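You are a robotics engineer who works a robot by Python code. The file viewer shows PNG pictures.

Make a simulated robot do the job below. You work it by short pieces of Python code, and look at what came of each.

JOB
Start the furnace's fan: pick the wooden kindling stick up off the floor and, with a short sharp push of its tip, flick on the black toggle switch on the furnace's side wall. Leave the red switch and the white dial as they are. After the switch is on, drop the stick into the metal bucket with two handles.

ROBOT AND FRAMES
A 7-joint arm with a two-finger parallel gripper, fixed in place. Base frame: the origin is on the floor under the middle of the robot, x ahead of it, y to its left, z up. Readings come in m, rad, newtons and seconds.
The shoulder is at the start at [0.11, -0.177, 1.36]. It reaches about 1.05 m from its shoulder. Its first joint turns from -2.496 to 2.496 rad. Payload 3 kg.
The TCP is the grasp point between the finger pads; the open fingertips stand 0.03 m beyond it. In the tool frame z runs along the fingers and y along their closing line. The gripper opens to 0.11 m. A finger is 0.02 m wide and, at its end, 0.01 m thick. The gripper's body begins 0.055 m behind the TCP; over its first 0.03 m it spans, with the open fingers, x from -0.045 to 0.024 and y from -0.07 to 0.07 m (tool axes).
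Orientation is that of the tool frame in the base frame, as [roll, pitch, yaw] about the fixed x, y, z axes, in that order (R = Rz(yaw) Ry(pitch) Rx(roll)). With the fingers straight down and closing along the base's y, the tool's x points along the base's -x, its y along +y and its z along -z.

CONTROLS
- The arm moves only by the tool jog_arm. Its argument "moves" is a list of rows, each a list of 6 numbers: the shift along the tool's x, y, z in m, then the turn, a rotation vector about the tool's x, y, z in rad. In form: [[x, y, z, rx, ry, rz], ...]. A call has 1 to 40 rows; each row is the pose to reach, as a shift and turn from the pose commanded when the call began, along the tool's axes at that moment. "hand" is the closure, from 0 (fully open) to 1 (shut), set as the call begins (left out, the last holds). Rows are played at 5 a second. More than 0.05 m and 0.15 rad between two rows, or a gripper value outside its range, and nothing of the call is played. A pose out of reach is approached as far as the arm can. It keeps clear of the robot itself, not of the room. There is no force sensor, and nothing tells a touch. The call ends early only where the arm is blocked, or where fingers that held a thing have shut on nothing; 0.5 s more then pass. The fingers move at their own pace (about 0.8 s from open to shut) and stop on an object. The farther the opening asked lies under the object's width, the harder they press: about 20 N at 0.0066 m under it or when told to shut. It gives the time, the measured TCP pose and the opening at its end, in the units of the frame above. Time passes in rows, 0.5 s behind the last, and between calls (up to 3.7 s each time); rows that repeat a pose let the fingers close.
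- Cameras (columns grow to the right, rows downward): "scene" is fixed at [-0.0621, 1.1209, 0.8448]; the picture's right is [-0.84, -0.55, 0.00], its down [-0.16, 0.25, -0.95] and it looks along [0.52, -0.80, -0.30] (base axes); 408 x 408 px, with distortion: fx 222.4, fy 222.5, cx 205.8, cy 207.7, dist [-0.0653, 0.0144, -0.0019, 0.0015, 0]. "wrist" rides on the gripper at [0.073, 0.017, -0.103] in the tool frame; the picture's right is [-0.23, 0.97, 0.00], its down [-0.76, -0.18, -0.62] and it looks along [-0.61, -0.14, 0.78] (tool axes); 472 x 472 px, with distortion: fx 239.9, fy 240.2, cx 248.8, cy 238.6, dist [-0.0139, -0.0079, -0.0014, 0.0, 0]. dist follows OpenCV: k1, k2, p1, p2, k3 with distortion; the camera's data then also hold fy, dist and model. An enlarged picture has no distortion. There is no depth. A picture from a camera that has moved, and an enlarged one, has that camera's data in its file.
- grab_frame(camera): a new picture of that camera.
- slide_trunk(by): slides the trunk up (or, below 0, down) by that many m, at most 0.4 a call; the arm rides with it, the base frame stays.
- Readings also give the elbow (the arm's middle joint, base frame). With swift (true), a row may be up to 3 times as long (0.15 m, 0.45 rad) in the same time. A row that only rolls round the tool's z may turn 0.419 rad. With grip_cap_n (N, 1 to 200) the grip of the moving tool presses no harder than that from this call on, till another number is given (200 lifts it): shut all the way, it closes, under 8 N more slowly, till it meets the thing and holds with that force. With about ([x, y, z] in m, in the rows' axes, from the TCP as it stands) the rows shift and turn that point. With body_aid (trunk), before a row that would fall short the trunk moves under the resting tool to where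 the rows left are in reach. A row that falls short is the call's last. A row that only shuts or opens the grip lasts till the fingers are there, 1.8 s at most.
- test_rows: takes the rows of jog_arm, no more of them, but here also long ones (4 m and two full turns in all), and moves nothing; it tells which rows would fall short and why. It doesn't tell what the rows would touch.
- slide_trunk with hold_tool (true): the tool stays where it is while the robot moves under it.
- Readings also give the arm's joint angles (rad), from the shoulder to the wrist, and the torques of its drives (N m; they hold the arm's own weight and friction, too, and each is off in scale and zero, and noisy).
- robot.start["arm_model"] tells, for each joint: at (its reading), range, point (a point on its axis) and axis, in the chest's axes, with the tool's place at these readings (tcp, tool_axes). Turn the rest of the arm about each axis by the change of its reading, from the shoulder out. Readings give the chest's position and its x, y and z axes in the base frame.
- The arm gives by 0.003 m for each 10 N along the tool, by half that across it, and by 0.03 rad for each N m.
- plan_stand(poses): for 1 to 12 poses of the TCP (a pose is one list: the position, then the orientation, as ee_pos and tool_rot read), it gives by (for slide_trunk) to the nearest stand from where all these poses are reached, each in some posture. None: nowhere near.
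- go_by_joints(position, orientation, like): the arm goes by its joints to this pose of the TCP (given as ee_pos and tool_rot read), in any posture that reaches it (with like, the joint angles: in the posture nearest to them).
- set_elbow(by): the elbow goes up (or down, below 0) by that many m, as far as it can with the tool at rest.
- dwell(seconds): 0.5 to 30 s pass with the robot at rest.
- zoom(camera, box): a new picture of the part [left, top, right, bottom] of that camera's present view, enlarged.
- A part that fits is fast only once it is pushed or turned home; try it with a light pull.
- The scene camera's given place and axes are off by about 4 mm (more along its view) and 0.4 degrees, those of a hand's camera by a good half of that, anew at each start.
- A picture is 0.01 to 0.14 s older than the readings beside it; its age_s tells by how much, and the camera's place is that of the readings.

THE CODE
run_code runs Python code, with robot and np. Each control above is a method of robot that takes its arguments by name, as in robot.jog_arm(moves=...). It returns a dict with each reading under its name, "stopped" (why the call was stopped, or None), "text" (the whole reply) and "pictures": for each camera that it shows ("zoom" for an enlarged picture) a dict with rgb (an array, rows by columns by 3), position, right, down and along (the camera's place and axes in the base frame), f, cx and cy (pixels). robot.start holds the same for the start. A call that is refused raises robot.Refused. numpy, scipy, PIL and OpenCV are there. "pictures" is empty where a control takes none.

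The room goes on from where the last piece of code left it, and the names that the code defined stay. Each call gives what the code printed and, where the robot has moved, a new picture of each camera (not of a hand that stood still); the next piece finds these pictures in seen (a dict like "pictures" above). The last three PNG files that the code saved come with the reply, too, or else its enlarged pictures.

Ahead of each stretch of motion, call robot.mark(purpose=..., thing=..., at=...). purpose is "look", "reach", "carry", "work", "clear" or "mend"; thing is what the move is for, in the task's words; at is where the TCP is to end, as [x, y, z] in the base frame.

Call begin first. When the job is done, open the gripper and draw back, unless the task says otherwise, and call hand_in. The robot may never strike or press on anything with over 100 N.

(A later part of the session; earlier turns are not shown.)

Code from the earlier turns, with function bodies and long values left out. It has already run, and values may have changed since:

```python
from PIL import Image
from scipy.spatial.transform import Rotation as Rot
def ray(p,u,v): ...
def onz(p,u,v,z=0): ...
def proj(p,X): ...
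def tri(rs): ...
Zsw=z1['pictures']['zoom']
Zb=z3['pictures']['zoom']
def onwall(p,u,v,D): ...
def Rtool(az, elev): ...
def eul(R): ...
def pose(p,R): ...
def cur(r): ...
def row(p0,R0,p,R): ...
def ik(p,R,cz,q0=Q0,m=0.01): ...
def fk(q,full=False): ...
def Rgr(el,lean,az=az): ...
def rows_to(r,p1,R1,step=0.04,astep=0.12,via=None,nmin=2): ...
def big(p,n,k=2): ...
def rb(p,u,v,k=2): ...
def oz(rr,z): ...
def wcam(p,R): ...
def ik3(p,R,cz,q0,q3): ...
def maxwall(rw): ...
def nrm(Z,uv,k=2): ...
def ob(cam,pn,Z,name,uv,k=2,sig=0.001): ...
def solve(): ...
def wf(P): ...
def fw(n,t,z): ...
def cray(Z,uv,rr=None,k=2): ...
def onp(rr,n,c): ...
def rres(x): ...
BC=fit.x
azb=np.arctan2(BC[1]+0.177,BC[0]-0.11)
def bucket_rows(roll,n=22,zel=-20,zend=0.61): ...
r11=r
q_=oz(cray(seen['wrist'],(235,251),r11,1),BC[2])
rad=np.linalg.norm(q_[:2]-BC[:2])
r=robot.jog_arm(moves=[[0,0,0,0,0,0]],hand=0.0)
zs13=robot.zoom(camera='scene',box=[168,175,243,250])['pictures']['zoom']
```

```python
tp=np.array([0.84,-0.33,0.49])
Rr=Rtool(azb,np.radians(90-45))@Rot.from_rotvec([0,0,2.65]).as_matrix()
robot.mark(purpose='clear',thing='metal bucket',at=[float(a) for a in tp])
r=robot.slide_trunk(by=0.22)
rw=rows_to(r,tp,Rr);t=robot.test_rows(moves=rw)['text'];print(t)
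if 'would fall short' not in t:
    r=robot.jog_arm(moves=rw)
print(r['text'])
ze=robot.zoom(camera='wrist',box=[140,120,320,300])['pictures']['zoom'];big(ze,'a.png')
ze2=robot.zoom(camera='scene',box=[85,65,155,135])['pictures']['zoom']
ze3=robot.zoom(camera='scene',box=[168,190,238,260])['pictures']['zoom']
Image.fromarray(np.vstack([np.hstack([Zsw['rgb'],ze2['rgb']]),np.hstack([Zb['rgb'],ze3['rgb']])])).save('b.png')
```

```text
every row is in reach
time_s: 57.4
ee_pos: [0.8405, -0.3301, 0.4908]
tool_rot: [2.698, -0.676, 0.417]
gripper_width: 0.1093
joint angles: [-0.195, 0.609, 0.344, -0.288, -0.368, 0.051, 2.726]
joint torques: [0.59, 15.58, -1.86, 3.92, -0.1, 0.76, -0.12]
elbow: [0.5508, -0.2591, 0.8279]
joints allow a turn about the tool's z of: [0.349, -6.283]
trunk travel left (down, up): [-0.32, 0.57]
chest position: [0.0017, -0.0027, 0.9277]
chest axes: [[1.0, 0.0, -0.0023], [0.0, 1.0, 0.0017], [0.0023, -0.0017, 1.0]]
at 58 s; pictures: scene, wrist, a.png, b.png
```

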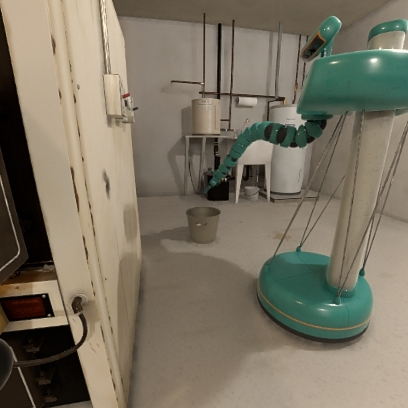

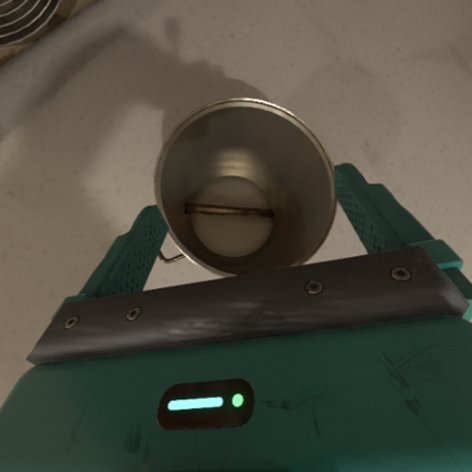

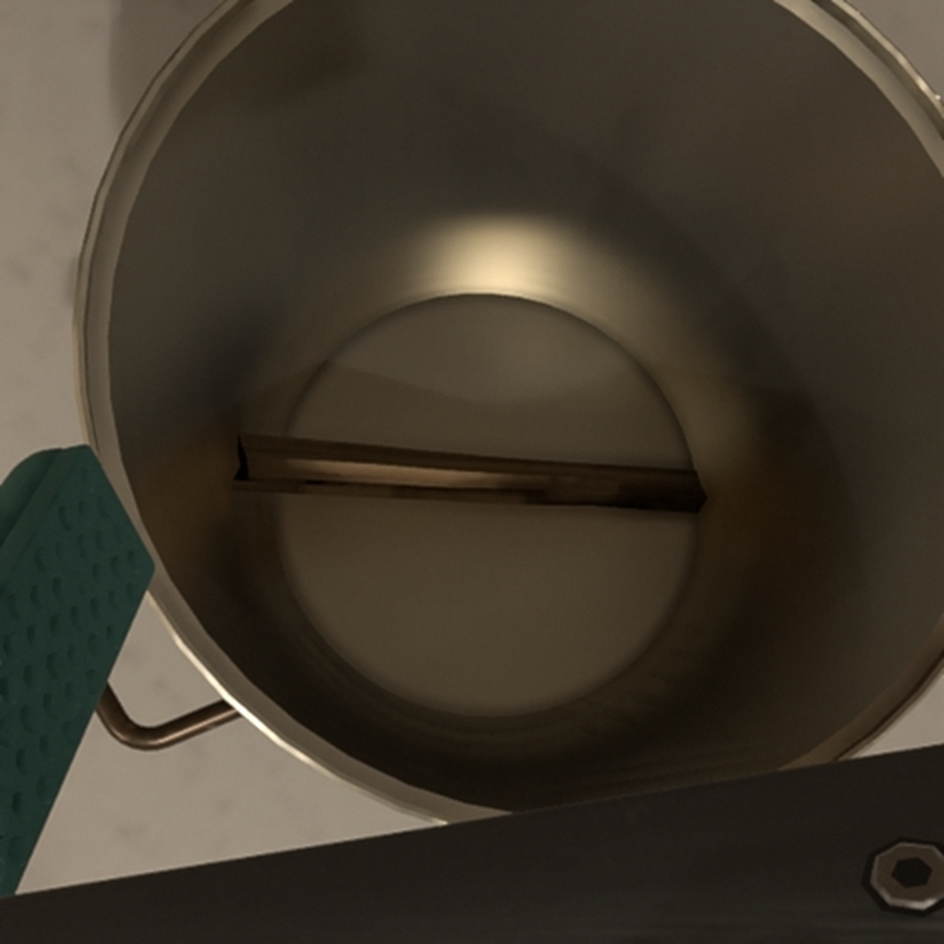

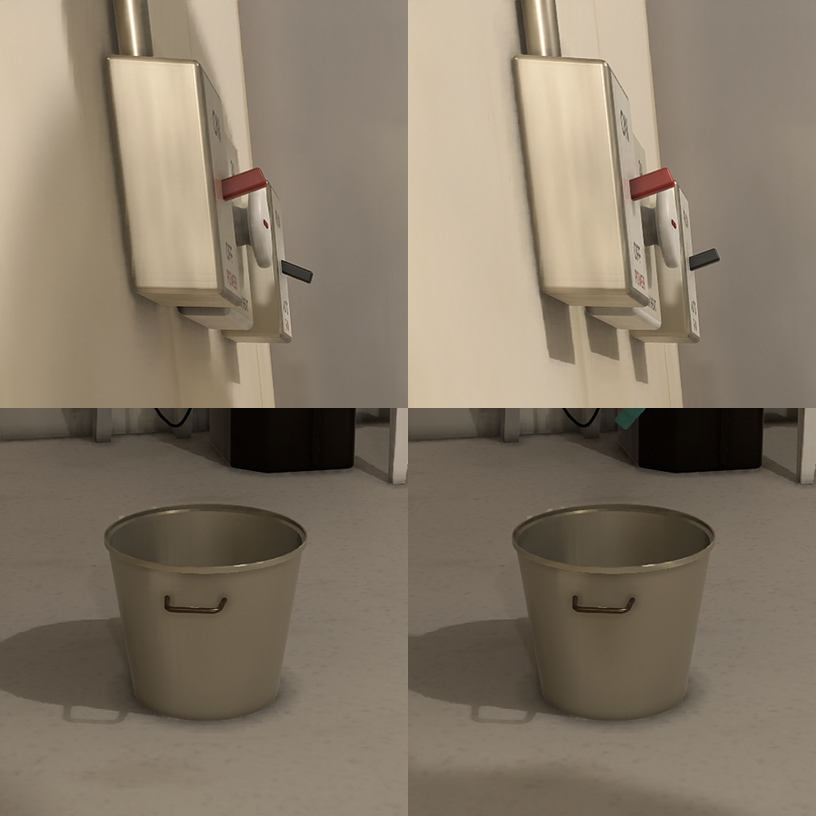

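Request:
hand_in()

```text
Handed in.
```

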